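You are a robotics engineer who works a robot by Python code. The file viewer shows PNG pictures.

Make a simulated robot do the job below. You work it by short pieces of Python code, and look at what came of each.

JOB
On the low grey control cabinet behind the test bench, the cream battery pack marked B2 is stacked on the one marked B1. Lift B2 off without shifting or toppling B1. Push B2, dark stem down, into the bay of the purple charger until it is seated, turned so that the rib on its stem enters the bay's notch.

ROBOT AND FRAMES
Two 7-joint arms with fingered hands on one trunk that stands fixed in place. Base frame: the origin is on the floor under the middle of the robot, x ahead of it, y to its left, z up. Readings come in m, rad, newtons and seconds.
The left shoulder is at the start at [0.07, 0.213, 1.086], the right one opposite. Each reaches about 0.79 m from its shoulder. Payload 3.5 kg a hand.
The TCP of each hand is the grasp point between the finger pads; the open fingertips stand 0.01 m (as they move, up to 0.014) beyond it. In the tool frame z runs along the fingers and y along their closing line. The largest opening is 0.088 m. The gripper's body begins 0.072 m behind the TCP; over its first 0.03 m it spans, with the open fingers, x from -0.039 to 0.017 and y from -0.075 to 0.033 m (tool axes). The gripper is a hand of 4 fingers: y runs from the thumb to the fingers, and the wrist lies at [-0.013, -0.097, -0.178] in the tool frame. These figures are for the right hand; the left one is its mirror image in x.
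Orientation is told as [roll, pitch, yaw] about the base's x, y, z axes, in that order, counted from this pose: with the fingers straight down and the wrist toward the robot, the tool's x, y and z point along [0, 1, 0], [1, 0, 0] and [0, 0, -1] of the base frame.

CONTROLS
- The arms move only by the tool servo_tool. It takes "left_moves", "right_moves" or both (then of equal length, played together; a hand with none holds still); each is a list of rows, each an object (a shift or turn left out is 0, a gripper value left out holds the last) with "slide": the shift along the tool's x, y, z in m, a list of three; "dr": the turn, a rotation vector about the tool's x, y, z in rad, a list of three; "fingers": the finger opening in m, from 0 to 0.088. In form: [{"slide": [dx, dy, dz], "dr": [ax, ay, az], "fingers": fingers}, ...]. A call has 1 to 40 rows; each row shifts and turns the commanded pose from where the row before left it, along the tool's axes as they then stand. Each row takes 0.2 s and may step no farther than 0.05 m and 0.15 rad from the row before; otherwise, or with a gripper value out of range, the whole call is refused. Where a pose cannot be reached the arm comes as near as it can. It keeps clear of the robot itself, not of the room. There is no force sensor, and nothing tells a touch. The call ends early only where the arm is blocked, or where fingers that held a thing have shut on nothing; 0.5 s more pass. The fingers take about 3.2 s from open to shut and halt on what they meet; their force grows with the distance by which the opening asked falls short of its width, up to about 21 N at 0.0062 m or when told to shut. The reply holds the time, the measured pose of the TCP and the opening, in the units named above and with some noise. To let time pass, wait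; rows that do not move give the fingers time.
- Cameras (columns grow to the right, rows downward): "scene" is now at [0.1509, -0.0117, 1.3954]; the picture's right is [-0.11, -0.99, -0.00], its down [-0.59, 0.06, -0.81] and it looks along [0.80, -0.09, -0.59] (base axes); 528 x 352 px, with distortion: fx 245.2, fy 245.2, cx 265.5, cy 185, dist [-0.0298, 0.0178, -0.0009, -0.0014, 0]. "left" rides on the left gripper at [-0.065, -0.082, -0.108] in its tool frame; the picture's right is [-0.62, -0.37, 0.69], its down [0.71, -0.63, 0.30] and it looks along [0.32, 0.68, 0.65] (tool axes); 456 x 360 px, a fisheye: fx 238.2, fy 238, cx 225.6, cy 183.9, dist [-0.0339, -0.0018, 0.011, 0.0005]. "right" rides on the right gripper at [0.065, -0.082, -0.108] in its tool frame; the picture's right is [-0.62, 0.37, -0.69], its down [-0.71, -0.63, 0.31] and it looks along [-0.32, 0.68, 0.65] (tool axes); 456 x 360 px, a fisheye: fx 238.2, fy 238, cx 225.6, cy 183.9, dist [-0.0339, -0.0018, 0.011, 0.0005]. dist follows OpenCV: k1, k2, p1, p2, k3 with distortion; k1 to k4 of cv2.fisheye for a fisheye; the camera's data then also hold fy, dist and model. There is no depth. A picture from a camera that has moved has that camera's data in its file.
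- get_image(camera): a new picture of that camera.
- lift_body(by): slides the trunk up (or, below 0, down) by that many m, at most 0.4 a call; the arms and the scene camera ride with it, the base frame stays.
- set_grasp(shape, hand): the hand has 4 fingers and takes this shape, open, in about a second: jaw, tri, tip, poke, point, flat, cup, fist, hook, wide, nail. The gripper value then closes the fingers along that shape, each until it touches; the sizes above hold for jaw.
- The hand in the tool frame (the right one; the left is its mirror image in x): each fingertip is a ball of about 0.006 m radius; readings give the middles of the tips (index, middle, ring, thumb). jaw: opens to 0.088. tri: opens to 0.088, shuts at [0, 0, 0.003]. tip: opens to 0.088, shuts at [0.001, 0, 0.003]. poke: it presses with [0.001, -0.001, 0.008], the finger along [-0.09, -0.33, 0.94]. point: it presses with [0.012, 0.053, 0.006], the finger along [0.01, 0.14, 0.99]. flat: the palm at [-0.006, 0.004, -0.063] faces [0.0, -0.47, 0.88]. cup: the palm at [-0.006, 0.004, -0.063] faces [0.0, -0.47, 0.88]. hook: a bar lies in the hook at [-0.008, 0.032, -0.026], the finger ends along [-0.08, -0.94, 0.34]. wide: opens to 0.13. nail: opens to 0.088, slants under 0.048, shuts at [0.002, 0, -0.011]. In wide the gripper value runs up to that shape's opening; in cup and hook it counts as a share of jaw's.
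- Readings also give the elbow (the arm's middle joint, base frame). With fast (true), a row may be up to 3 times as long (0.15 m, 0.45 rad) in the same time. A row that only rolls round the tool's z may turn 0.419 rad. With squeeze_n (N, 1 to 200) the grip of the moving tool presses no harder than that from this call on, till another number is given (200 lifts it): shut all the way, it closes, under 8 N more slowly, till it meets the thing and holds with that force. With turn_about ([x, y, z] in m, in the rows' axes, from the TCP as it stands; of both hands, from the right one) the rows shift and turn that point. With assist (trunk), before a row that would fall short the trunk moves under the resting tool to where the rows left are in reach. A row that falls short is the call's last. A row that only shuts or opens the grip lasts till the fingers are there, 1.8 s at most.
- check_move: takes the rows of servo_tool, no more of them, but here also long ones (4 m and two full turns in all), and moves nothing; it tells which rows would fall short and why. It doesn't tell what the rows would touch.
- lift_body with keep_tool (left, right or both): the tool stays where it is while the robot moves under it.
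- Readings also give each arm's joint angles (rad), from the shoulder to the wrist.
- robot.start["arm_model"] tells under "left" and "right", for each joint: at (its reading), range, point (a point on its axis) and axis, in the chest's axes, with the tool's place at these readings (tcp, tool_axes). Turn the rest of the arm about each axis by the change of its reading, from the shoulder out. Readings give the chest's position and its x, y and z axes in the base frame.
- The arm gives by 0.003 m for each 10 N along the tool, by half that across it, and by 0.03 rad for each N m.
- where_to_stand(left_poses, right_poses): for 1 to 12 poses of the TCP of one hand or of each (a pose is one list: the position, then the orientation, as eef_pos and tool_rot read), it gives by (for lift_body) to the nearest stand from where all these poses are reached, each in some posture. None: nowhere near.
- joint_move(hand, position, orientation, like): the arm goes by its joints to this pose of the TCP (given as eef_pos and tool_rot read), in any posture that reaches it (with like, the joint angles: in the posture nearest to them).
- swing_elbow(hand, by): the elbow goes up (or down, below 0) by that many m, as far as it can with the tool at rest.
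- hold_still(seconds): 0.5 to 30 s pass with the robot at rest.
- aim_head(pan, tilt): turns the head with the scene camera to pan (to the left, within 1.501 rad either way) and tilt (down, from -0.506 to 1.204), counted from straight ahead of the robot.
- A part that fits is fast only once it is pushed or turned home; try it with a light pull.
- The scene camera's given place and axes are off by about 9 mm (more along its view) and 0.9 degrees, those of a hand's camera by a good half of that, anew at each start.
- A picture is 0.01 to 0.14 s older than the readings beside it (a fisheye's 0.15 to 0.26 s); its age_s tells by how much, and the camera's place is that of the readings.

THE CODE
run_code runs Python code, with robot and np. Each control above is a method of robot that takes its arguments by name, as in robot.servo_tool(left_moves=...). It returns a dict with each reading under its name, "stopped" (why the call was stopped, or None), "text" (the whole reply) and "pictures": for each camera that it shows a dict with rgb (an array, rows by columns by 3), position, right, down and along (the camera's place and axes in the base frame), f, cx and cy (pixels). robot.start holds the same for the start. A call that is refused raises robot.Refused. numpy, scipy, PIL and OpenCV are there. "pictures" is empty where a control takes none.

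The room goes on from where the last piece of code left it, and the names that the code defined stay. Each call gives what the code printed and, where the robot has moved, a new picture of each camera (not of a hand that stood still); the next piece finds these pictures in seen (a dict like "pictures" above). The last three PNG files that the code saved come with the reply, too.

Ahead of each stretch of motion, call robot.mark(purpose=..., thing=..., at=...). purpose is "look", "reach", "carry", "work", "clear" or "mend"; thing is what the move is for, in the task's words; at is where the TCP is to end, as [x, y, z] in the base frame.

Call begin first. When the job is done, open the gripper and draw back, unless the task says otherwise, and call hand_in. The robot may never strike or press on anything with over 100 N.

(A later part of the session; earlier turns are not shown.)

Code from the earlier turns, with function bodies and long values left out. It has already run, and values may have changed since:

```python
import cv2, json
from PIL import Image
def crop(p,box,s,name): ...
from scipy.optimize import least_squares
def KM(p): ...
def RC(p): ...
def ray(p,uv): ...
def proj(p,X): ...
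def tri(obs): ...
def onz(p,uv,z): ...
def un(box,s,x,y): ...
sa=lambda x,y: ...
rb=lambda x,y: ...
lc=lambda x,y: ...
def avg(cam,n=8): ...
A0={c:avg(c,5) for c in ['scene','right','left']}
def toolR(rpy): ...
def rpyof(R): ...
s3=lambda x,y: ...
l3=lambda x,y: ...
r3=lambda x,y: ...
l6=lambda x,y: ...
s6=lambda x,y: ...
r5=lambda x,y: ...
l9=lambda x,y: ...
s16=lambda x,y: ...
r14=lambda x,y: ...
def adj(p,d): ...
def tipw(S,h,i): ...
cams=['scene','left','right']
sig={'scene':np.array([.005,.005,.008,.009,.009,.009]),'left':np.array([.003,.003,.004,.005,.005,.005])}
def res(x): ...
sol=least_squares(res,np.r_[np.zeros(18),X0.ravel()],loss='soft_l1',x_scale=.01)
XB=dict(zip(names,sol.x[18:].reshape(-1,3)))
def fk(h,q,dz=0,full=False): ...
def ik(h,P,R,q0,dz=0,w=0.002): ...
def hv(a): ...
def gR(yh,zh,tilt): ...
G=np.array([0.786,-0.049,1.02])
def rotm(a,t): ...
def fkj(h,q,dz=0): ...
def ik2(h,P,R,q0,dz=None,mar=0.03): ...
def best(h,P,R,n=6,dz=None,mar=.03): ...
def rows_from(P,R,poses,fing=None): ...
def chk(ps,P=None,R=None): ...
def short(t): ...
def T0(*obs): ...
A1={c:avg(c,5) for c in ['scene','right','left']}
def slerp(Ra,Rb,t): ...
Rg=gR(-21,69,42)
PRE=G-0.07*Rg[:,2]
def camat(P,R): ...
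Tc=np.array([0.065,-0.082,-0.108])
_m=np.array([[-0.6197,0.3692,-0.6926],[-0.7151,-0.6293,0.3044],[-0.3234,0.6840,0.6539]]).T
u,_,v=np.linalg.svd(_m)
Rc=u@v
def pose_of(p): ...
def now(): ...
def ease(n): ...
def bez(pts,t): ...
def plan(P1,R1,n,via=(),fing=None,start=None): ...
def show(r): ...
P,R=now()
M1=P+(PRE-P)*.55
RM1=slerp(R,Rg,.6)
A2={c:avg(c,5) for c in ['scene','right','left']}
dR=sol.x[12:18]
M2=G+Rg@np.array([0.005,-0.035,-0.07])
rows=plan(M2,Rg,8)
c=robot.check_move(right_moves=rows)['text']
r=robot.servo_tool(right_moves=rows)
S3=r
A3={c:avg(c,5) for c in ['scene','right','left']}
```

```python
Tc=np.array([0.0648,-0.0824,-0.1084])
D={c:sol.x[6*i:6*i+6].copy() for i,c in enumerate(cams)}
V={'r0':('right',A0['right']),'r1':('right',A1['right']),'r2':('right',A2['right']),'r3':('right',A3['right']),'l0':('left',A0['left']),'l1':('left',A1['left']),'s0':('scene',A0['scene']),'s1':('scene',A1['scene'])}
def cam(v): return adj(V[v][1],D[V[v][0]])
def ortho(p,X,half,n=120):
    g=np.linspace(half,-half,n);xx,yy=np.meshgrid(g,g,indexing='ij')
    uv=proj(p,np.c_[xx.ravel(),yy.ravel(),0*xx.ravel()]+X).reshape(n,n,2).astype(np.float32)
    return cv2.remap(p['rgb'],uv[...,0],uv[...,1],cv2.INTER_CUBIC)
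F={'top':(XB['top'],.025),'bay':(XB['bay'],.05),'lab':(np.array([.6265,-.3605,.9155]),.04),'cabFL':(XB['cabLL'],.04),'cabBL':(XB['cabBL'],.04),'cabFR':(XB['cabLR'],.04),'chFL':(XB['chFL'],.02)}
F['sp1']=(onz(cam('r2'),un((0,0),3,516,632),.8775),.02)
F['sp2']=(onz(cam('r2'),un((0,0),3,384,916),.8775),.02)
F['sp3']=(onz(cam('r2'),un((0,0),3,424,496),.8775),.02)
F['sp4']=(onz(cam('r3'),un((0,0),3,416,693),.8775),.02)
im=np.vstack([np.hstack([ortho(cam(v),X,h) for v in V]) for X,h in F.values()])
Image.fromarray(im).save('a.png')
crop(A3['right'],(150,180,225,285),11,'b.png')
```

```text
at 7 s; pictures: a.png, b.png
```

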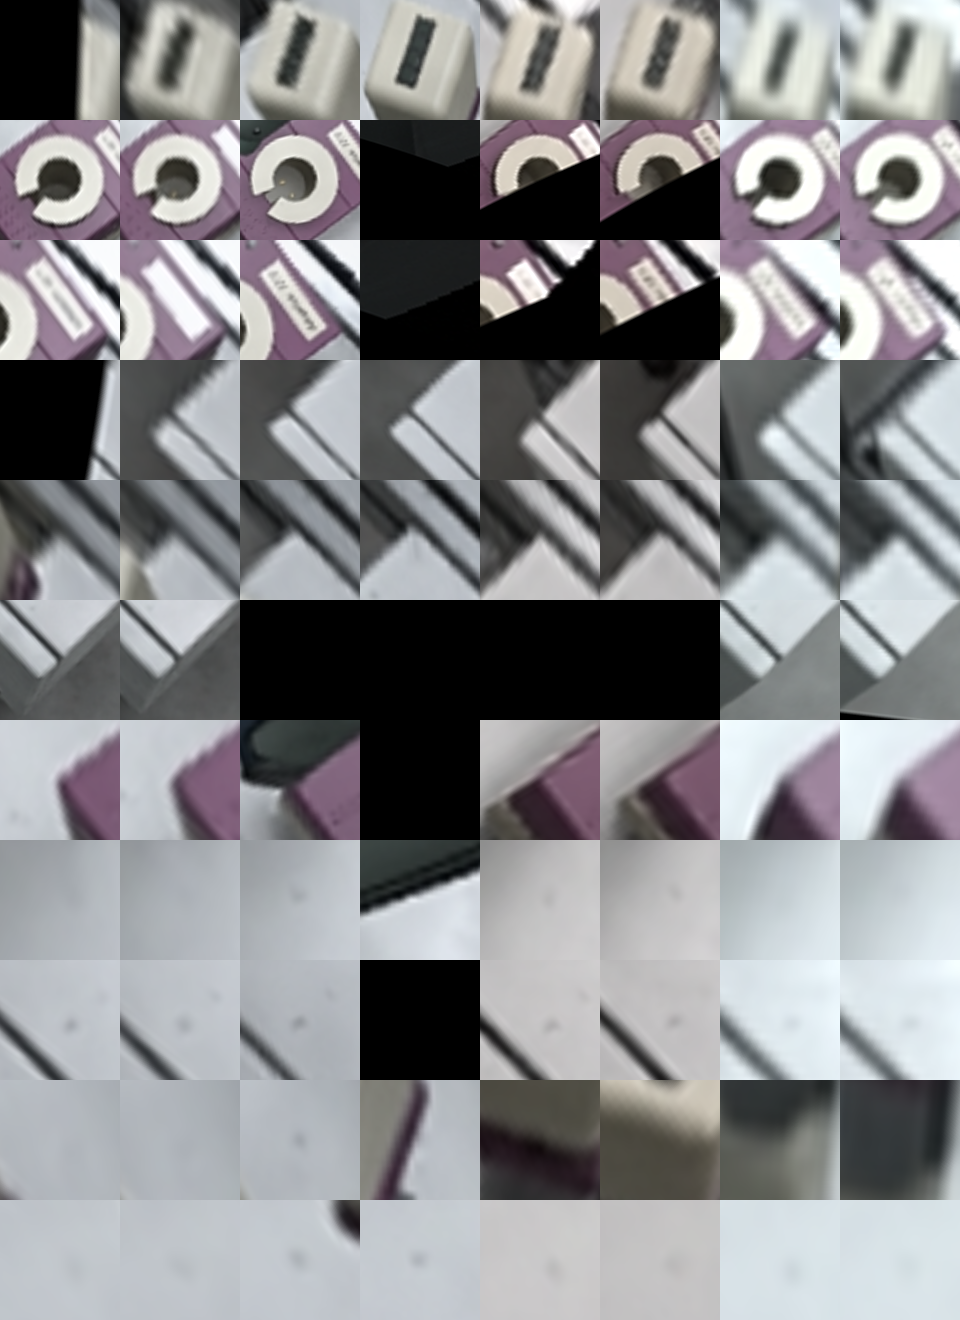

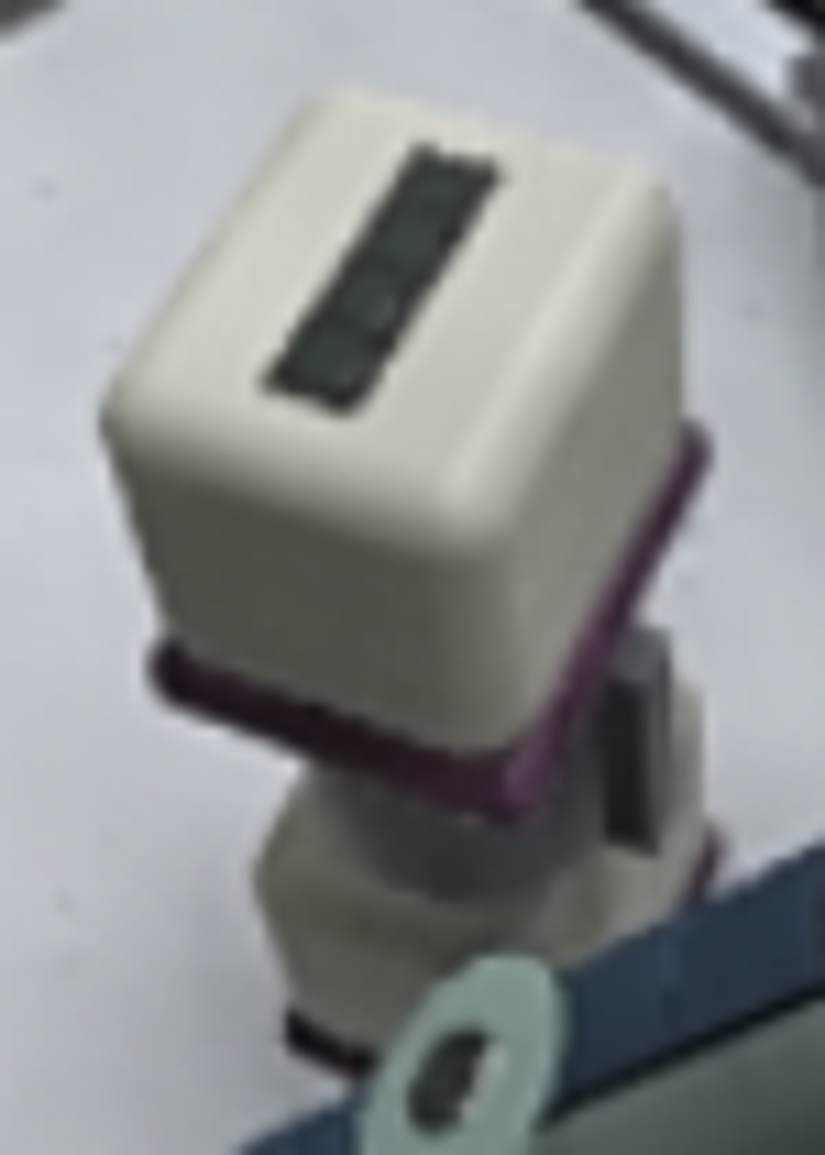

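```python
from scipy import ndimage as ndi
def gray(a): return cv2.cvtColor(a,cv2.COLOR_RGB2GRAY).astype(np.float32)
def o2w(X,half,n,i,j): s=2*half/(n-1);return X+np.array([half-i*s,half-j*s,0])
use={'top':('r3',['r1','r2','l0','l1','s0','s1']),'bay':('r0',['r1','r2','s0','s1']),'lab':('r2',['r0','r1','s0','s1']),'cabFL':('r3',['r1','r2','l0','l1','s0']),'cabBL':('r3',['r0','r2','l0','l1','s0','s1']),'cabFR':('r0',['r1','s0','s1'])}
TR={}
for k,(ref,oth) in use.items():
    X,h=F[k];n=160;a=gray(ortho(cam(ref),X,h,n));a=cv2.GaussianBlur(a,(0,0),2)
    m=np.zeros((n,n),np.uint8)
    if k=='top':
        b=ndi.label(a<110)[0];b=b==b[72,76];ci=np.array(ndi.center_of_mass(b));m[ndi.binary_dilation(b,iterations=16)]=1
    elif k=='bay': cv2.circle(m,(80,80),68,1,-1);cv2.circle(m,(80,80),20,0,-1);ci=np.array([79.5,79.5])
    elif k=='lab':
        b=ndi.label(a>165)[0];b=ndi.binary_fill_holes(b==b[50,62]);ci=np.array(ndi.center_of_mass(b));m[ndi.binary_dilation(b,iterations=8)]=1
    else: cv2.circle(m,(72,80),45,1,-1);ci=np.array([75.,75.])
    ii,jj=np.nonzero(m);sl=np.s_[ii.min():ii.max()+1,jj.min():jj.max()+1]
    TR[k]=[(ref,proj(cam(ref),o2w(X,h,n,*ci))[0])]
    for v in oth:
        b=cv2.GaussianBlur(gray(ortho(cam(v),X,h,n)),(0,0),2);b=cv2.copyMakeBorder(b,10,10,10,10,cv2.BORDER_REPLICATE)
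        c=cv2.matchTemplate(b,a[sl],cv2.TM_CCOEFF_NORMED,mask=m[sl]);c=np.nan_to_num(c,nan=-1,posinf=-1)
        i,j=np.unravel_index(c.argmax(),c.shape);d=np.array([i-10-ii.min(),j-10-jj.min()])
        print(k,v,d,round(float(c.max()),2),end='; ')
        if c.max()>.75 and np.abs(d).max()<20: TR[k].append((v,proj(cam(v),o2w(X,h,n,*(ci+d)))[0]))
    print()
for k,vs in {'sp1':['r2','l0','l1'],'sp2':['r0','r1','r2','l0','l1','s0','s1'],'sp4':['r0','r1','r2','r3','l0','l1','s0','s1']}.items():
    X,h=F[k];TR[k]=[]
    for v in vs:
        a=gray(ortho(cam(v),X,h,120));a=cv2.GaussianBlur(a,(0,0),4)-cv2.GaussianBlur(a,(0,0),8);a=a[45:85,45:85]
        i,j=np.unravel_index(a.argmin(),a.shape);print(k,v,i+45,j+45,end='; ');TR[k].append((v,proj(cam(v),o2w(X,h,120,i+45,j+45))[0]))
# SIFT on a common upright spherical projection
sift=cv2.SIFT_create(contrastThreshold=0.02)
def feats(v):
    p=cam(v);f=480;az=np.arange(1.4,-1.7,-1/f);el=np.arange(.45,-1.3,-1/f);AZ,EL=np.meshgrid(az,el)
    d=np.stack([np.cos(EL)*np.cos(AZ),np.cos(EL)*np.sin(AZ),np.sin(EL)],-1).reshape(-1,3)
    Xc=d@RC(p)
    if p['model']=='fisheye': uv=proj(p,p['position']+d)
    else:
        k=p['dist'];x=Xc[:,0]/np.maximum(Xc[:,2],.05);y=Xc[:,1]/np.maximum(Xc[:,2],.05);r2=x*x+y*y;s=1+k[0]*r2+k[1]*r2*r2
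        uv=np.c_[p['f']*(x*s+2*k[2]*x*y+k[3]*(r2+2*x*x))+p['cx'],p['fy']*(y*s+k[2]*(r2+2*y*y)+2*k[3]*x*y)+p['cy']]
    uv[Xc[:,2]<.3]=-50;uv=uv.reshape(*AZ.shape,2).astype(np.float32)
    g=cv2.remap(cv2.cvtColor(p['rgb'],cv2.COLOR_RGB2GRAY),uv[...,0],uv[...,1],cv2.INTER_CUBIC)
    H,W=p['rgb'].shape[:2];mk=((uv[...,0]>6)&(uv[...,0]<W-6)&(uv[...,1]>6)&(uv[...,1]<H-6)).astype(np.uint8)
    kp,de=sift.detectAndCompute(g,mk);pt=np.array([k.pt for k in kp])-.25;ok=np.array([k.size<16 for k in kp])
    u=np.c_[ndi.map_coordinates(uv[...,0],pt[:,::-1].T,order=1),ndi.map_coordinates(uv[...,1],pt[:,::-1].T,order=1)]
    return u[ok],de[ok]
FE={v:feats(v) for v in V}
import itertools
def rays(p,uv):
    pt=np.array(uv,float).reshape(-1,1,2)
    n=(cv2.fisheye.undistortPoints if p['model']=='fisheye' else cv2.undistortPoints)(pt,KM(p),np.array(p['dist'])).reshape(-1,2)
    d=np.c_[n,np.ones(len(n))];return d/np.linalg.norm(d,axis=1)[:,None]
def epi(pa,pb,da,db):
    a=da@RC(pa).T;b=db@RC(pb).T;t=pb['position']-pa['position'];t=t/np.linalg.norm(t)
    na=np.cross(t,a);nb=np.cross(t,b);return 240*np.sum(na*b,1)/np.sqrt((na**2).sum(1)+(nb**2).sum(1)),a@t-b@t
def match(a,b):
    ms=cv2.BFMatcher().knnMatch(FE[a][1],FE[b][1],k=2);ms=[m for m,n in ms if m.distance<.72*n.distance]
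    if not ms: return None
    ua=FE[a][0][[m.queryIdx for m in ms]];ub=FE[b][0][[m.trainIdx for m in ms]]
    da=rays(V[a][1],ua);db=rays(V[b][1],ub);e,ch=epi(cam(a),cam(b),da,db);ok=(np.abs(e)<3)&(ch>0.003)
    if V[a][0]==V[b][0]: ok&=np.linalg.norm(ua-ub,axis=1)>3
    return (da[ok],db[ok]) if ok.sum() else None
MT={}
print()
for a,b in itertools.combinations(V,2):
    m=match(a,b)
    if m is not None: MT[a,b]=m;print(a,b,len(m[0]),end='; ')
```

```text
top r1 [3 0] 0.95; top r2 [0 0] 0.98; top l0 [10  6] 0.97; top l1 [2 8] 0.98; top s0 [7 7] 0.94; top s1 [5 5] 0.94; 
bay r1 [-1 -3] 0.99; bay r2 [ 0 -6] 0.95; bay s0 [-1  0] 0.98; bay s1 [-1  0] 0.98; 
lab r0 [-1  8] 0.96; lab r1 [-1  4] 0.87; lab s0 [-3 10] 0.92; lab s1 [-2  9] 0.92; 
cabFL r1 [6 3] 0.99; cabFL r2 [-2 -2] 0.99; cabFL l0 [10 12] 0.99; cabFL l1 [ 6 13] 0.99; cabFL s0 [ 9 10] 0.97; 
cabBL r0 [11 10] 0.97; cabBL r2 [4 1] 0.99; cabBL l0 [11 11] 0.98; cabBL l1 [ 7 11] 0.99; cabBL s0 [11  9] 0.96; cabBL s1 [12  7] 0.98; 
cabFR r1 [ 0 -3] 0.99; cabFR s0 [ 0 -1] 0.94; cabFR s1 [ 1 -1] 0.98; 
sp1 r2 56 58; sp1 l0 59 69; sp1 l1 53 76; sp2 r0 65 70; sp2 r1 65 64; sp2 r2 62 59; sp2 l0 65 71; sp2 l1 61 74; sp2 s0 63 72; sp2 s1 63 70; sp4 r0 69 74; sp4 r1 68 62; sp4 r2 58 57; sp4 r3 60 58; sp4 l0 68 73; sp4 l1 64 72; sp4 s0 72 72; sp4 s1 66 68; 
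r0 r1 172; r0 r2 50; r0 r3 8; r0 l0 17; r0 l1 12; r0 s0 40; r0 s1 35; r1 r2 54; r1 r3 11; r1 l0 18; r1 l1 8; r1 s0 47; r1 s1 27; r2 r3 47; r2 l0 9; r2 l1 10; r2 s0 52; r2 s1 27; r3 l0 57; r3 l1 48; r3 s0 43; r3 s1 32; l0 l1 222; l0 s0 56; l0 s1 71; l1 s0 13; l1 s1 66; s0 s1 323;
at 7 s; pictures: none, as the robot has not moved
```

```python
def BA(psig=(.0002,.0003),verbose=True):
    ks=list(TR);vs=list(V);nv=len(vs)
    X0=np.array([tri([(cam(v),u) for v,u in TR[k]])[0] for k in ks])
    byv={v:([i for i,k in enumerate(ks) for w,u in TR[k] if w==v],np.array([u for k in ks for w,u in TR[k] if w==v])) for v in vs}
    def cs(x): return {v:adj(adj(V[v][1],x[18+6*j:24+6*j]),x[6*cams.index(V[v][0]):][:6]) for j,v in enumerate(vs)}
    def res(x,parts=False):
        C=cs(x);X=x[18+6*nv:].reshape(-1,3)
        r1=np.concatenate([(proj(C[v],X[i])-u).ravel()/.25 for v,(i,u) in byv.items() if len(i)])
        r2=np.concatenate([epi(C[a],C[b],*m)[0]/.3 for (a,b),m in MT.items()])
        r2r=np.sign(r2)*np.sqrt(2*np.log1p(r2**2/2))
        r1r=np.sign(r1)*np.sqrt(4*np.log1p(r1**2/4))
        z=X[[ks.index(k) for k in ['cabFL','cabBL','cabFR','sp1','sp2','sp4']],2]
        r3=np.r_[np.concatenate([x[6*i:6*i+6]/sig[c] for i,c in enumerate(cams)]),(x[18:18+6*nv].reshape(-1,6)/np.repeat(psig,3)).ravel(),(z-z.mean())/.0007]
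        return (r1,r2,r3) if parts else np.r_[r1r,r2r,r3]
    s=least_squares(res,np.r_[np.concatenate([D[c] for c in cams]),np.zeros(6*nv),X0.ravel()],x_scale=.001,max_nfev=25)
    r1,r2,r3=res(s.x,True);sd=np.sqrt(np.diag(np.linalg.inv(s.jac.T@s.jac)))
    X=dict(zip(ks,s.x[18+6*nv:].reshape(-1,3)))
    if verbose:
        print('cost',s.cost,'px',r1.std()*.25,np.median(np.abs(r2))*.3);print(s.x[:18].reshape(3,6));print('sd',sd[12:18])
        for k,e in zip(ks,sd[18+6*nv:].reshape(-1,3)): print(k,X[k],e)
        print(np.abs(s.x[18:18+6*nv].reshape(-1,6)).max(0))
    return s.x,X,cs(s.x)
x2,X2,C2=BA((.001,.002))
x1,X1,C1=BA()
```

```text
cost 829.3244025049602 px 0.10757642843144506 0.15175400528361002
[[-0.0014  0.0006  0.0131  0.0174  0.0039  0.003 ]
 [-0.0009  0.0002  0.0044 -0.0012  0.0022  0.0033]
 [ 0.0017 -0.0001 -0.0075  0.0016  0.0008 -0.0046]]
sd [0.0013 0.0015 0.0026 0.0018 0.0021 0.0024]
top [ 0.7872 -0.0491  1.0349] [0.0028 0.0016 0.0025]
bay [ 0.6036 -0.3074  0.9239] [0.0026 0.0016 0.0028]
lab [ 0.627  -0.3598  0.9174] [0.0027 0.0017 0.0029]
cabFL [0.8823 0.1625 0.8778] [0.0031 0.0024 0.0029]
cabBL [1.0368 0.0065 0.8781] [0.0036 0.0021 0.0029]
cabFR [ 0.3953 -0.3185  0.8776] [0.0025 0.0019 0.0029]
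sp1 [ 0.7944 -0.1686  0.8782] [0.0029 0.0017 0.0029]
sp2 [ 0.5854 -0.1538  0.8782] [0.0025 0.0017 0.0028]
sp4 [0.8651 0.0617 0.8778] [0.003  0.0021 0.0029]
[0.0007 0.0003 0.0005 0.0032 0.0031 0.0052]
cost 932.7843314038456 px 0.19735084116362772 0.17440618522207746
[[-0.0023 -0.0018  0.0129  0.0193  0.0065  0.0031]
 [-0.0033 -0.0012  0.0028  0.0012  0.0029  0.0036]
 [ 0.0025 -0.0027 -0.0094  0.0012  0.005  -0.0063]]
sd [0.0008 0.001  0.0023 0.0007 0.0009 0.0015]
top [ 0.7878 -0.0502  1.0384] [0.0024 0.0008 0.0015]
bay [ 0.6039 -0.3077  0.9281] [0.0023 0.001  0.0016]
lab [ 0.6271 -0.3599  0.9221] [0.0024 0.0011 0.0016]
cabFL [0.8839 0.161  0.8807] [0.0025 0.0013 0.0017]
cabBL [1.0388 0.0048 0.881 ] [0.0028 0.001  0.0017]
cabFR [ 0.3967 -0.3193  0.8804] [0.0023 0.0013 0.0017]
sp1 [ 0.7956 -0.1698  0.8813] [0.0025 0.001  0.0017]
sp2 [ 0.5864 -0.1547  0.8812] [0.0023 0.001  0.0016]
sp4 [0.8665 0.0603 0.8808] [0.0025 0.0011 0.0016]
[0.0002 0.0003 0.0002 0.0007 0.0006 0.0012]
at 7 s; pictures: none, as the robot has not moved
```

```python
D={c:x2[6*i:6*i+6].copy() for i,c in enumerate(cams)}
def over(p,box,s,polys=(),balls=(),name=None):
    im=Image.fromarray(p['rgb']).crop(box);im=np.array(im.resize((im.width*s,im.height*s),Image.BICUBIC))
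    f=lambda X:((proj(p,X)-box[:2]+.5)*s-.5)
    for X,c in polys: cv2.polylines(im,[(f(X)*16).astype(np.int32)],False,c,1,cv2.LINE_AA,4)
    for X,r in balls:
        u=f(X)[0];cv2.circle(im,tuple((u*16).astype(int)),int(16*s*r*p['f']/np.linalg.norm(X-p['position'])),(255,0,0),1,cv2.LINE_AA,4)
    if name: Image.fromarray(im).save(name)
    return im
P3,R3=pose_of(A3['right']);tips=[(P3+R3@np.array(t),.006) for t in S3['right_fingertips']]
over(adj(A3['left'],D['left']),(280,60,420,190),8,balls=tips,name='a.png')
over(adj(A3['scene'],D['scene']),(235,150,315,235),12,balls=tips,name='b.png')
over(adj(A3['right'],D['right']),(150,140,300,320),6,balls=tips,name='c.png');
```

```text
at 7 s; pictures: a.png, b.png, c.png
```

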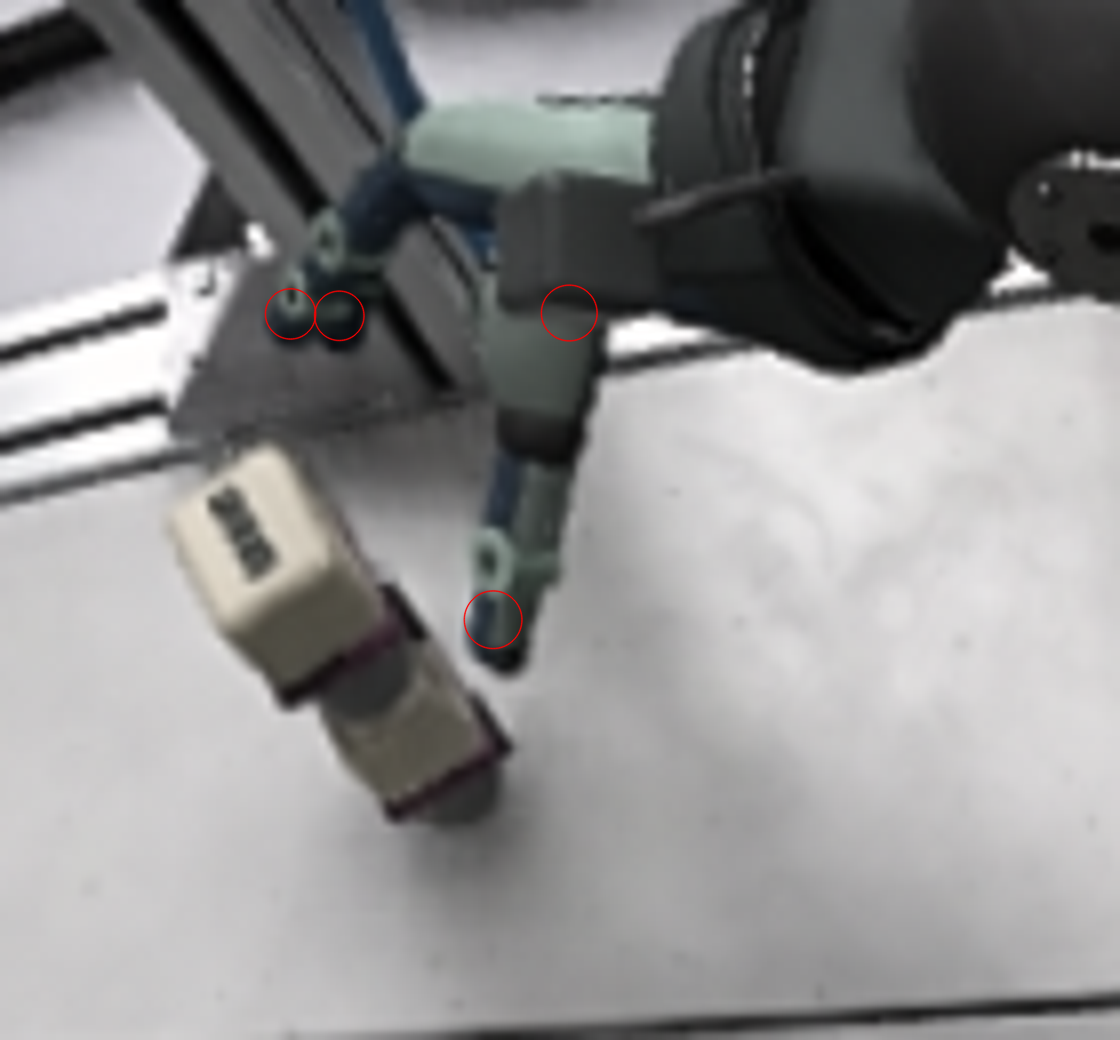

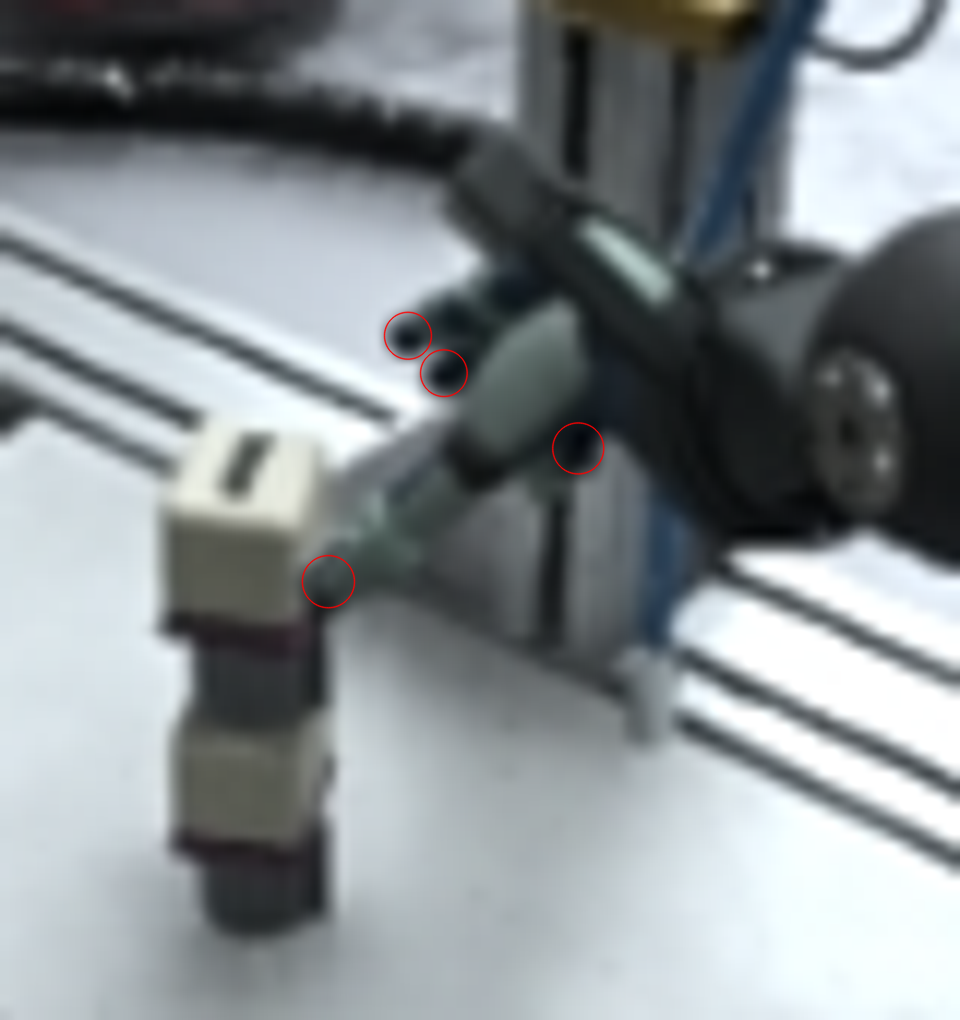

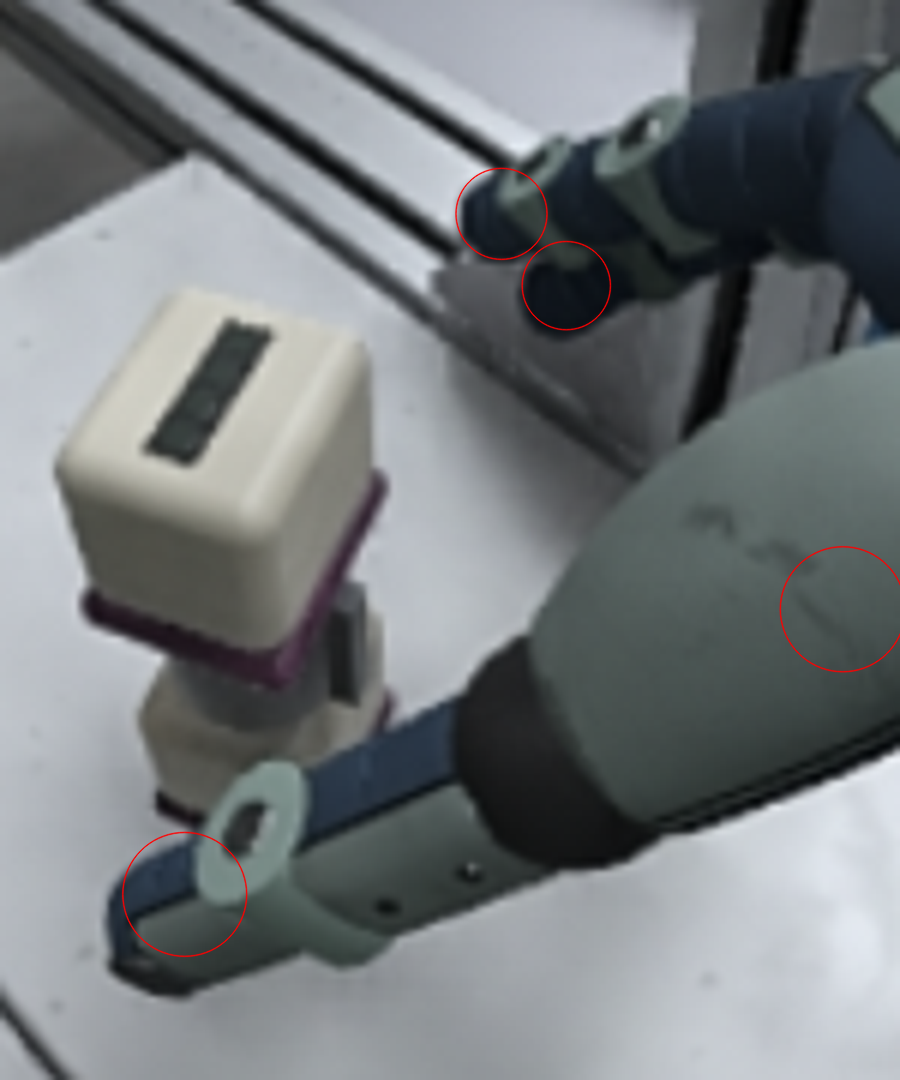

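```python
from scipy.spatial import ConvexHull
_n=300;_i=np.arange(_n)+.5;_ph=np.arccos(1-2*_i/_n);_th=np.pi*(1+5**.5)*_i
SPH=np.c_[np.cos(_th)*np.sin(_ph),np.sin(_th)*np.sin(_ph),np.cos(_ph)]
def rbox(hx,hy,z0,z1,r,rb=True):
    c=np.array([[a*(hx-r),b*(hy-r),z] for a in(-1,1) for b in(-1,1) for z in(z0+(r if rb else 0),z1-r)]);return (c[:,None]+r*SPH).reshape(-1,3)
ang=np.linspace(0,2*np.pi,73);CIR=np.c_[np.cos(ang),np.sin(ang),0*ang]
# pack frame: origin at the middle of the top, x along the gauge, rib toward -y
pk=dict(hx=.021,hy=.0175,r=.005,fx=.0225,fy=.019,f1=-.036,f0=-.041,rs=.0165,H=.0785,lx=.014,ly=.0038,rw=.003,ro=.023)
def parts(k):
    return dict(head=rbox(k['hx'],k['hy'],k['f1'],0,k['r'],False),fl=rbox(k['fx'],k['fy'],k['f0'],k['f1'],.0015),
      stem=np.r_[CIR*k['rs']+[0,0,k['f0']],CIR*k['rs']+[0,0,-k['H']]],
      lab=np.array([[k['lx'],k['ly'],.0004],[k['lx'],-k['ly'],.0004],[-k['lx'],-k['ly'],.0002],[-k['lx'],k['ly'],.0002]]),
      rib=np.array([[a*k['rw'],-y,z] for z in(-k['H'],k['f0']-.004) for y in(k['ro'],k['rs']) for a in(-1,1)]))
def hull_d(uv,pts):
    e=ConvexHull(uv).equations;return (pts@e[:,:2].T+e[:,2]).max(1)
def U(box,s,l): return np.array([un(box,s,*a) for a in l])
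LB={'r3':{k:U((150,180),11,l) for k,l in dict(lab=[(415,143),(502,165),(352,415),(260,385)],head=[(126,500),(153,600),(160,320),(260,160),(420,104),(580,152),(682,270),(685,400),(102,420),(338,88),(670,195)],
  fl=[(200,718),(300,757),(450,808),(690,510),(640,605),(148,675),(712,450),(510,824)],stem=[(380,875),(440,900),(500,901),(560,875),(327,800)],rib=[(657,858)]).items()},
 'r2':{k:U((90,112),11,l) for k,l in dict(lab=[(358,143),(395,170),(243,260),(208,235)],head=[(120,300),(126,380),(190,186),(280,126),(390,135),(440,176),(472,260),(468,350),(332,103)],
  fl=[(108,425),(150,468),(220,523),(330,517),(430,450),(482,405)],stem=[(190,530),(197,590),(250,645),(300,655)],rib=[(368,664),(395,645)]).items()},
 'l0':{k:U((250,70),9,l) for k,l in dict(head=[(240,325),(320,430),(400,205),(265,205),(212,265),(335,158)],fl=[(420,482),(500,432),(460,262)],stem=[(500,530),(445,505),(562,460)]).items()}}
keys=list(pk)
def pres(x,C):
    k=dict(zip(keys,x[4:]));pt=parts(k);R=rotm([0,0,1],x[3]);r=[]
    for v,lb in LB.items():
        for n,u in lb.items():
            uv=proj(C[v],pt[n]@R.T+x[:3])
            r+=list((uv[:len(u)]-u).ravel() if n in('lab','rib') else hull_d(uv,u))
    r=list(np.array(r)/.3)+list((x[4:]-pk0)/.004)+list((x[:3]-X2['top'])/.0007)
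    return np.array(r)
pk0=np.array(list(pk.values()))
s=least_squares(pres,np.r_[X2['top'],np.radians(-21),pk0],args=(C2,),x_scale=.001,loss='soft_l1')
pk=dict(zip(keys,s.x[4:]));PT=s.x[:3];PY=s.x[3];print(PT,np.degrees(PY),{k:round(v,4) for k,v in pk.items()},s.fun.std())
def packlines(p,P,R):
    o=[]
    for n,X in parts(pk).items():
        W=X@R.T+P;h=ConvexHull(proj(p,W)).vertices;o.append((W[np.r_[h,h[0]]],(255,0,0) if n!='rib' else (0,255,0)))
    return o
over(C2['r3'],(150,180,225,285),11,packlines(C2['r3'],PT,rotm([0,0,1],PY)),name='a.png')
over(C2['r2'],(90,112,150,208),11,packlines(C2['r2'],PT,rotm([0,0,1],PY)),name='b.png')
BAY=X2['bay']
Image.fromarray(np.hstack([ortho(C2[v],BAY,.05,500) for v in ['r0','r2']])).save('c.png')
```

```text
[ 0.7872 -0.0493  1.0351] -18.684487304003675 {'hx': np.float64(0.0225), 'hy': np.float64(0.0185), 'r': np.float64(0.0055), 'fx': np.float64(0.0234), 'fy': np.float64(0.0194), 'f1': np.float64(-0.0359), 'f0': np.float64(-0.0439), 'rs': np.float64(0.0163), 'H': np.float64(0.0783), 'lx': np.float64(0.0147), 'ly': np.float64(0.0042), 'rw': np.float64(0.0032), 'ro': np.float64(0.0218)} 0.7964447243166393
at 7 s; pictures: a.png, b.png, c.png
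```

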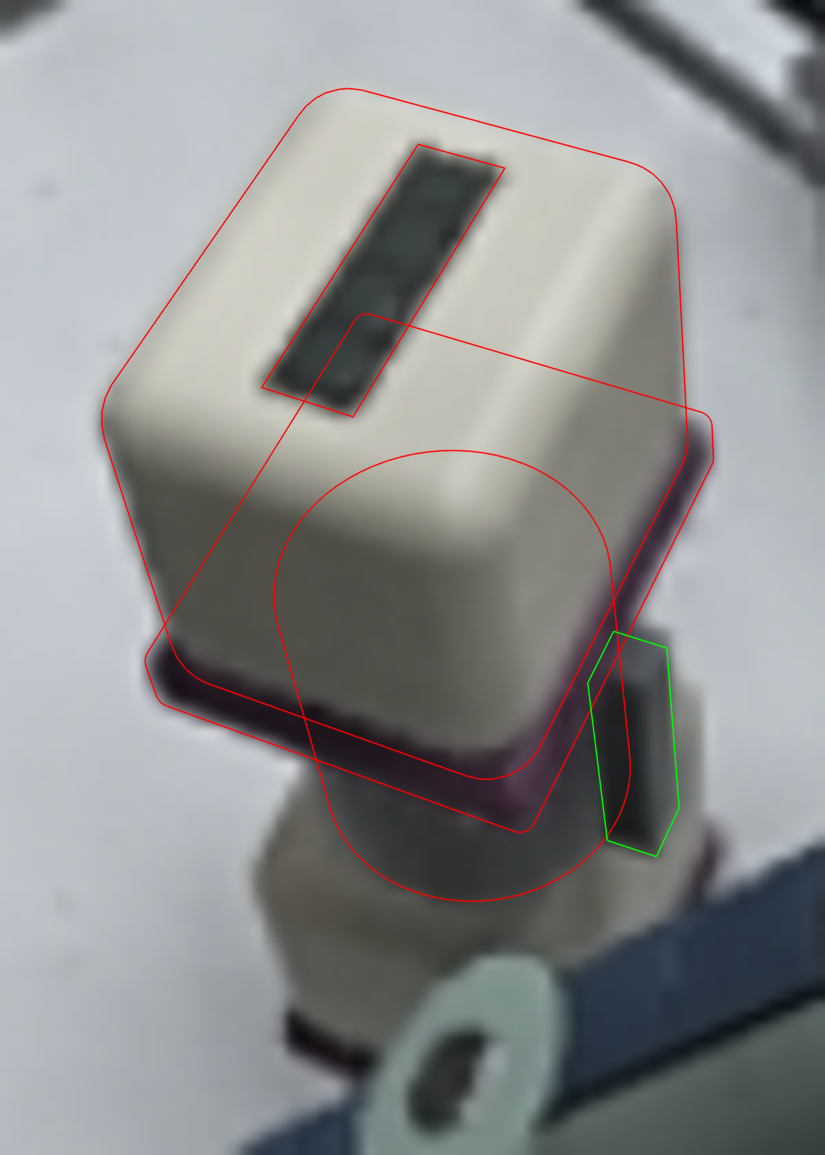

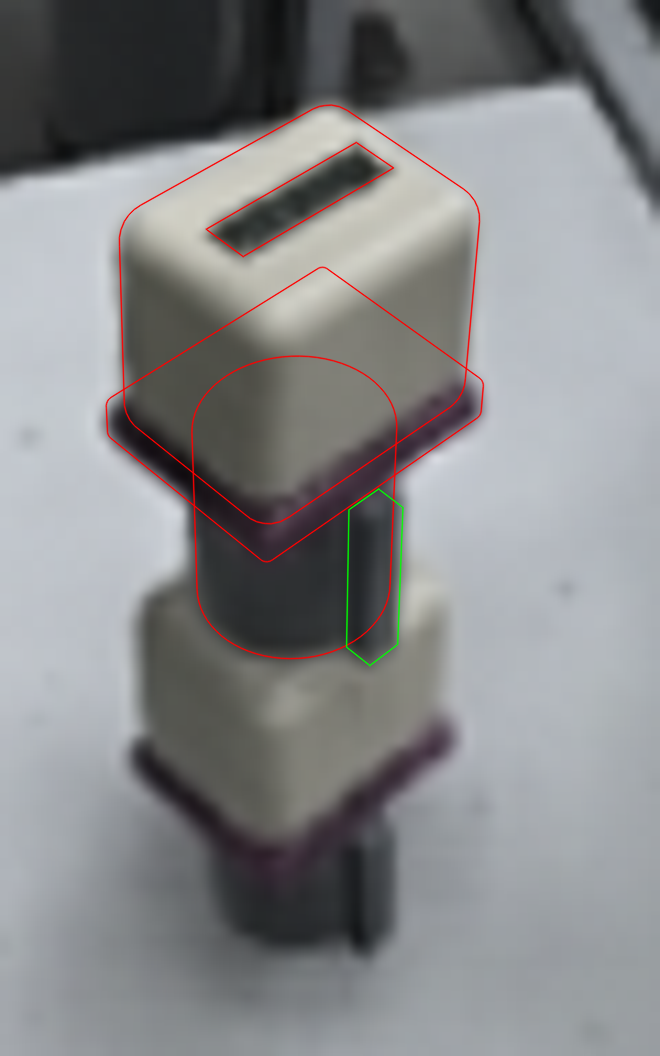

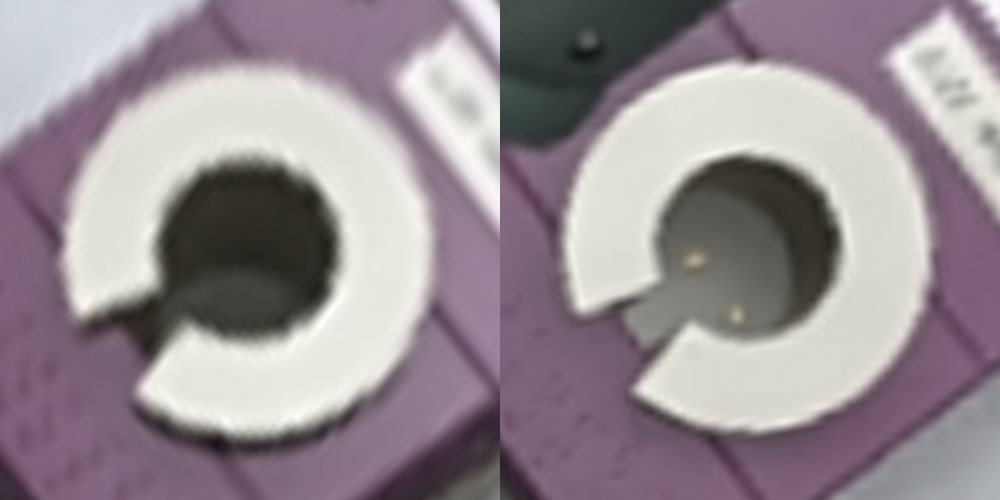

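```python
j=list(V).index('r3');Pn,Rn=pose_of(adj(A3['right'],x2[18+6*j:24+6*j]));print(Pn,rpyof(Rn),now()[0])
hd=np.degrees(PY);Rg=gR(hd,hd+90,42);G=PT-[0,0,.017]-.0025*Rg[:,2];print(G)
turn=126.4-360-(hd-90);print(turn)
Rp=gR(hd+turn,hd+90+turn,42);Rm=gR(hd-50,hd+40,42);B=BAY+[0,0,.0435-.017]-.0025*Rp[:,2]
st=((Pn+now()[0])/2,slerp(Rn,now()[1],.5))
c=chk([(G,Rg),(G+[0,0,.03],Rg),(np.array([.66,-.18,1.05]),Rm),(B+[0,0,.06],Rp),(B-[0,0,.012],Rp)],*st);print(c)
assert 'every row' in c
rows=plan(G,Rg,8,via=[G+Rg@np.array([0,0,-.045])],fing=np.linspace(.086,.064,8),start=st)
robot.mark(purpose='reach',thing='battery pack B2',at=[float(v) for v in G])
r=robot.servo_tool(right_moves=rows);show(r);S4=r;print(G,rpyof(Rg))
A4={c:avg(c,5) for c in ['scene','right','left']}
P4,R4=pose_of(A4['right']);tips=[(P4+R4@np.array(t),.006) for t in S4['right_fingertips']]
RP=rotm([0,0,1],PY)
p=adj(A4['left'],D['left']);over(p,(280,80,380,180),9,packlines(p,PT,RP),balls=tips,name='a.png')
p=adj(A4['right'],D['right']);over(p,(160,150,300,330),6,packlines(p,PT,RP),balls=tips,name='b.png');
```

```text
[ 0.7384 -0.0806  1.0691] [ 0.833   0.0035 -0.367 ] [ 0.7385 -0.0799  1.0695]
[ 0.7866 -0.0511  1.0198]
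-124.91551269599631
every row is in reach
stopped None
time: 9.4
right_eef_pos: [0.7883, -0.0516, 1.0201]
right_tool_rot: [0.833, -0.001, -0.329]
right_gripper_width: 0.0627
right_shape: tri
right_fingertips: [[0.0067, 0.0365, 0.0032], [-0.0082, 0.0381, 0.0037], [-0.0209, -0.0057, -0.0463], [-0.0007, -0.0383, 0.0026]]
right_joint angles: [1.703, -0.082, -0.106, 0.447, -0.393, -0.227, 1.056]
right_elbow: [0.365, -0.1903, 1.1976]
right joints allow a turn about the tool's z of: [0.349, -0.175]
trunk travel left (down, up): [-0.749, 0.091]
chest position: [0.0054, -0.0003, 1.1859]
cam-derived [ 0.7877 -0.0516  1.0203] [ 0.8363 -0.0017 -0.3307]
[ 0.7866 -0.0511  1.0198] [ 0.8378  0.     -0.3261]
at 9 s; pictures: scene, right, a.png, b.png
```

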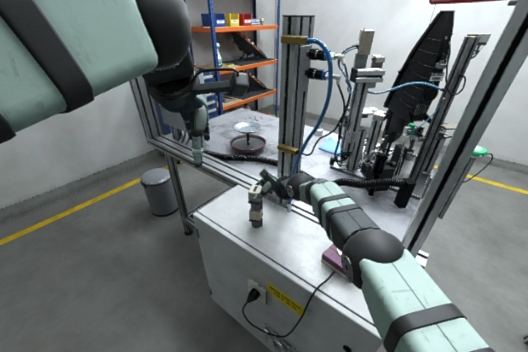

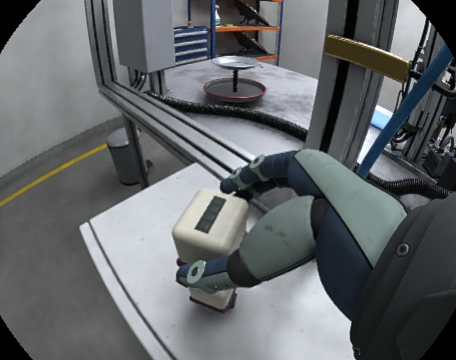

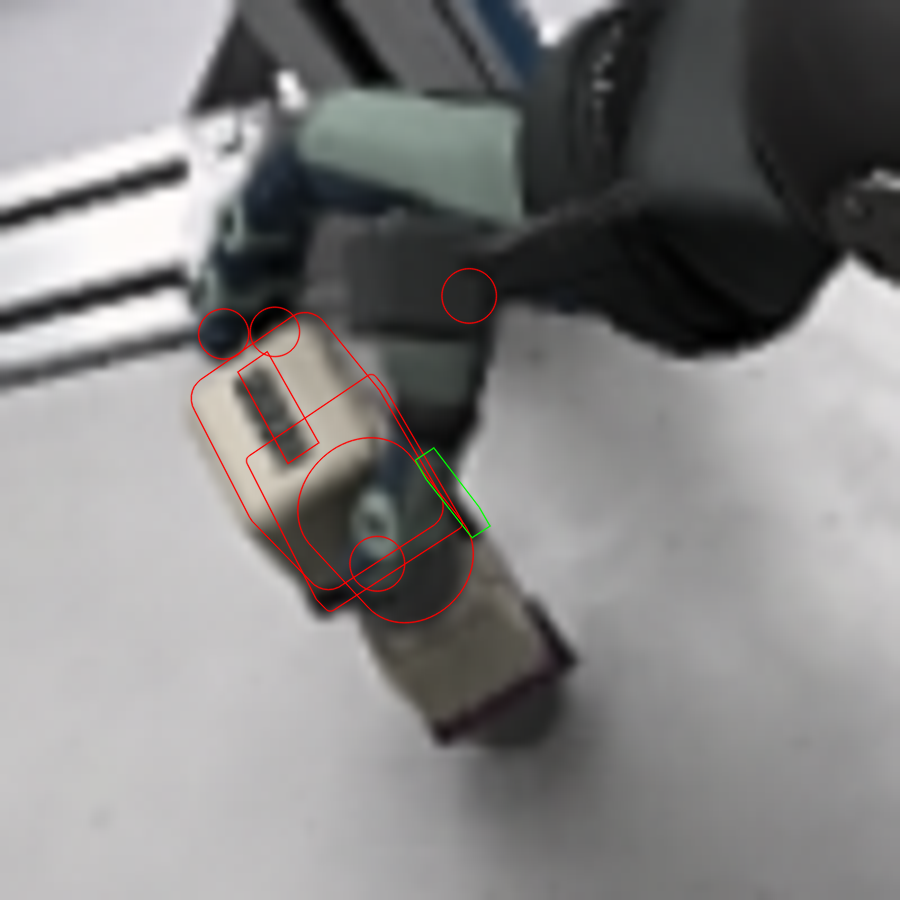

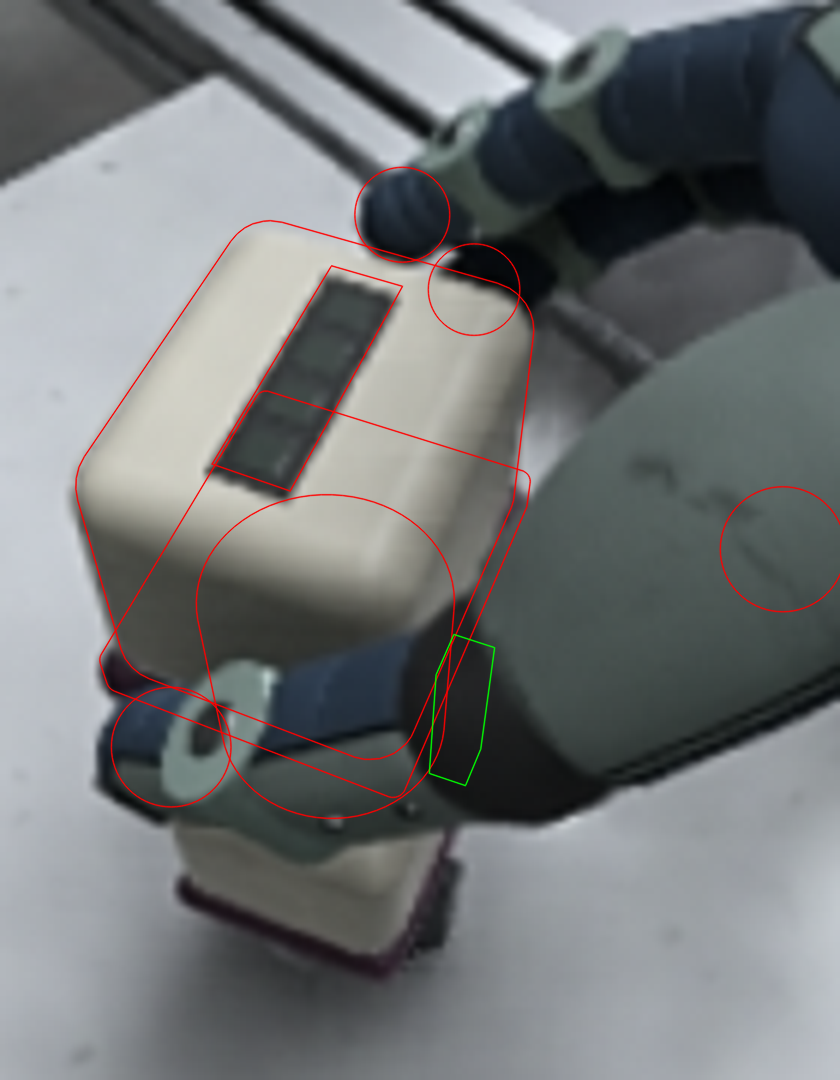

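```python
robot.mark(purpose='reach',thing='battery pack B2',at=[float(v) for v in G])
r=robot.servo_tool(right_moves=[{'slide':[0,-.0014,0],'fingers':.056},{'fingers':.049},{'fingers':.044},{'fingers':.032}]);show(r);S5=r
A5={c:avg(c,5) for c in ['scene','right','left']}
P5,R5=pose_of(A5['right']);tips=[(P5+R5@np.array(t),.006) for t in S5['right_fingertips']]
p=adj(A5['left'],D['left']);over(p,(280,80,380,180),9,packlines(p,PT,RP),balls=tips,name='a.png')
p=adj(A5['right'],D['right']);over(p,(160,150,300,330),6,packlines(p,PT,RP),balls=tips,name='b.png');
```

```text
stopped None
time: 11.4
right_eef_pos: [0.7874, -0.0516, 1.0191]
right_tool_rot: [0.833, 0.001, -0.329]
right_gripper_width: 0.0375
right_shape: tri
right_fingertips: [[0.0081, 0.0268, 0.0023], [-0.0069, 0.0271, 0.0037], [-0.0211, -0.0058, -0.0529], [-0.0002, -0.0261, 0.0023]]
right_joint angles: [1.717, -0.086, -0.112, 0.478, -0.394, -0.211, 1.058]
right_elbow: [0.3671, -0.1911, 1.2007]
right joints allow a turn about the tool's z of: [0.349, -0.175]
trunk travel left (down, up): [-0.749, 0.091]
chest position: [0.0054, -0.0003, 1.1859]
cam-derived [ 0.7882 -0.0513  1.0193] [ 0.8337 -0.0016 -0.3305]
at 11 s; pictures: scene, right, a.png, b.png
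```

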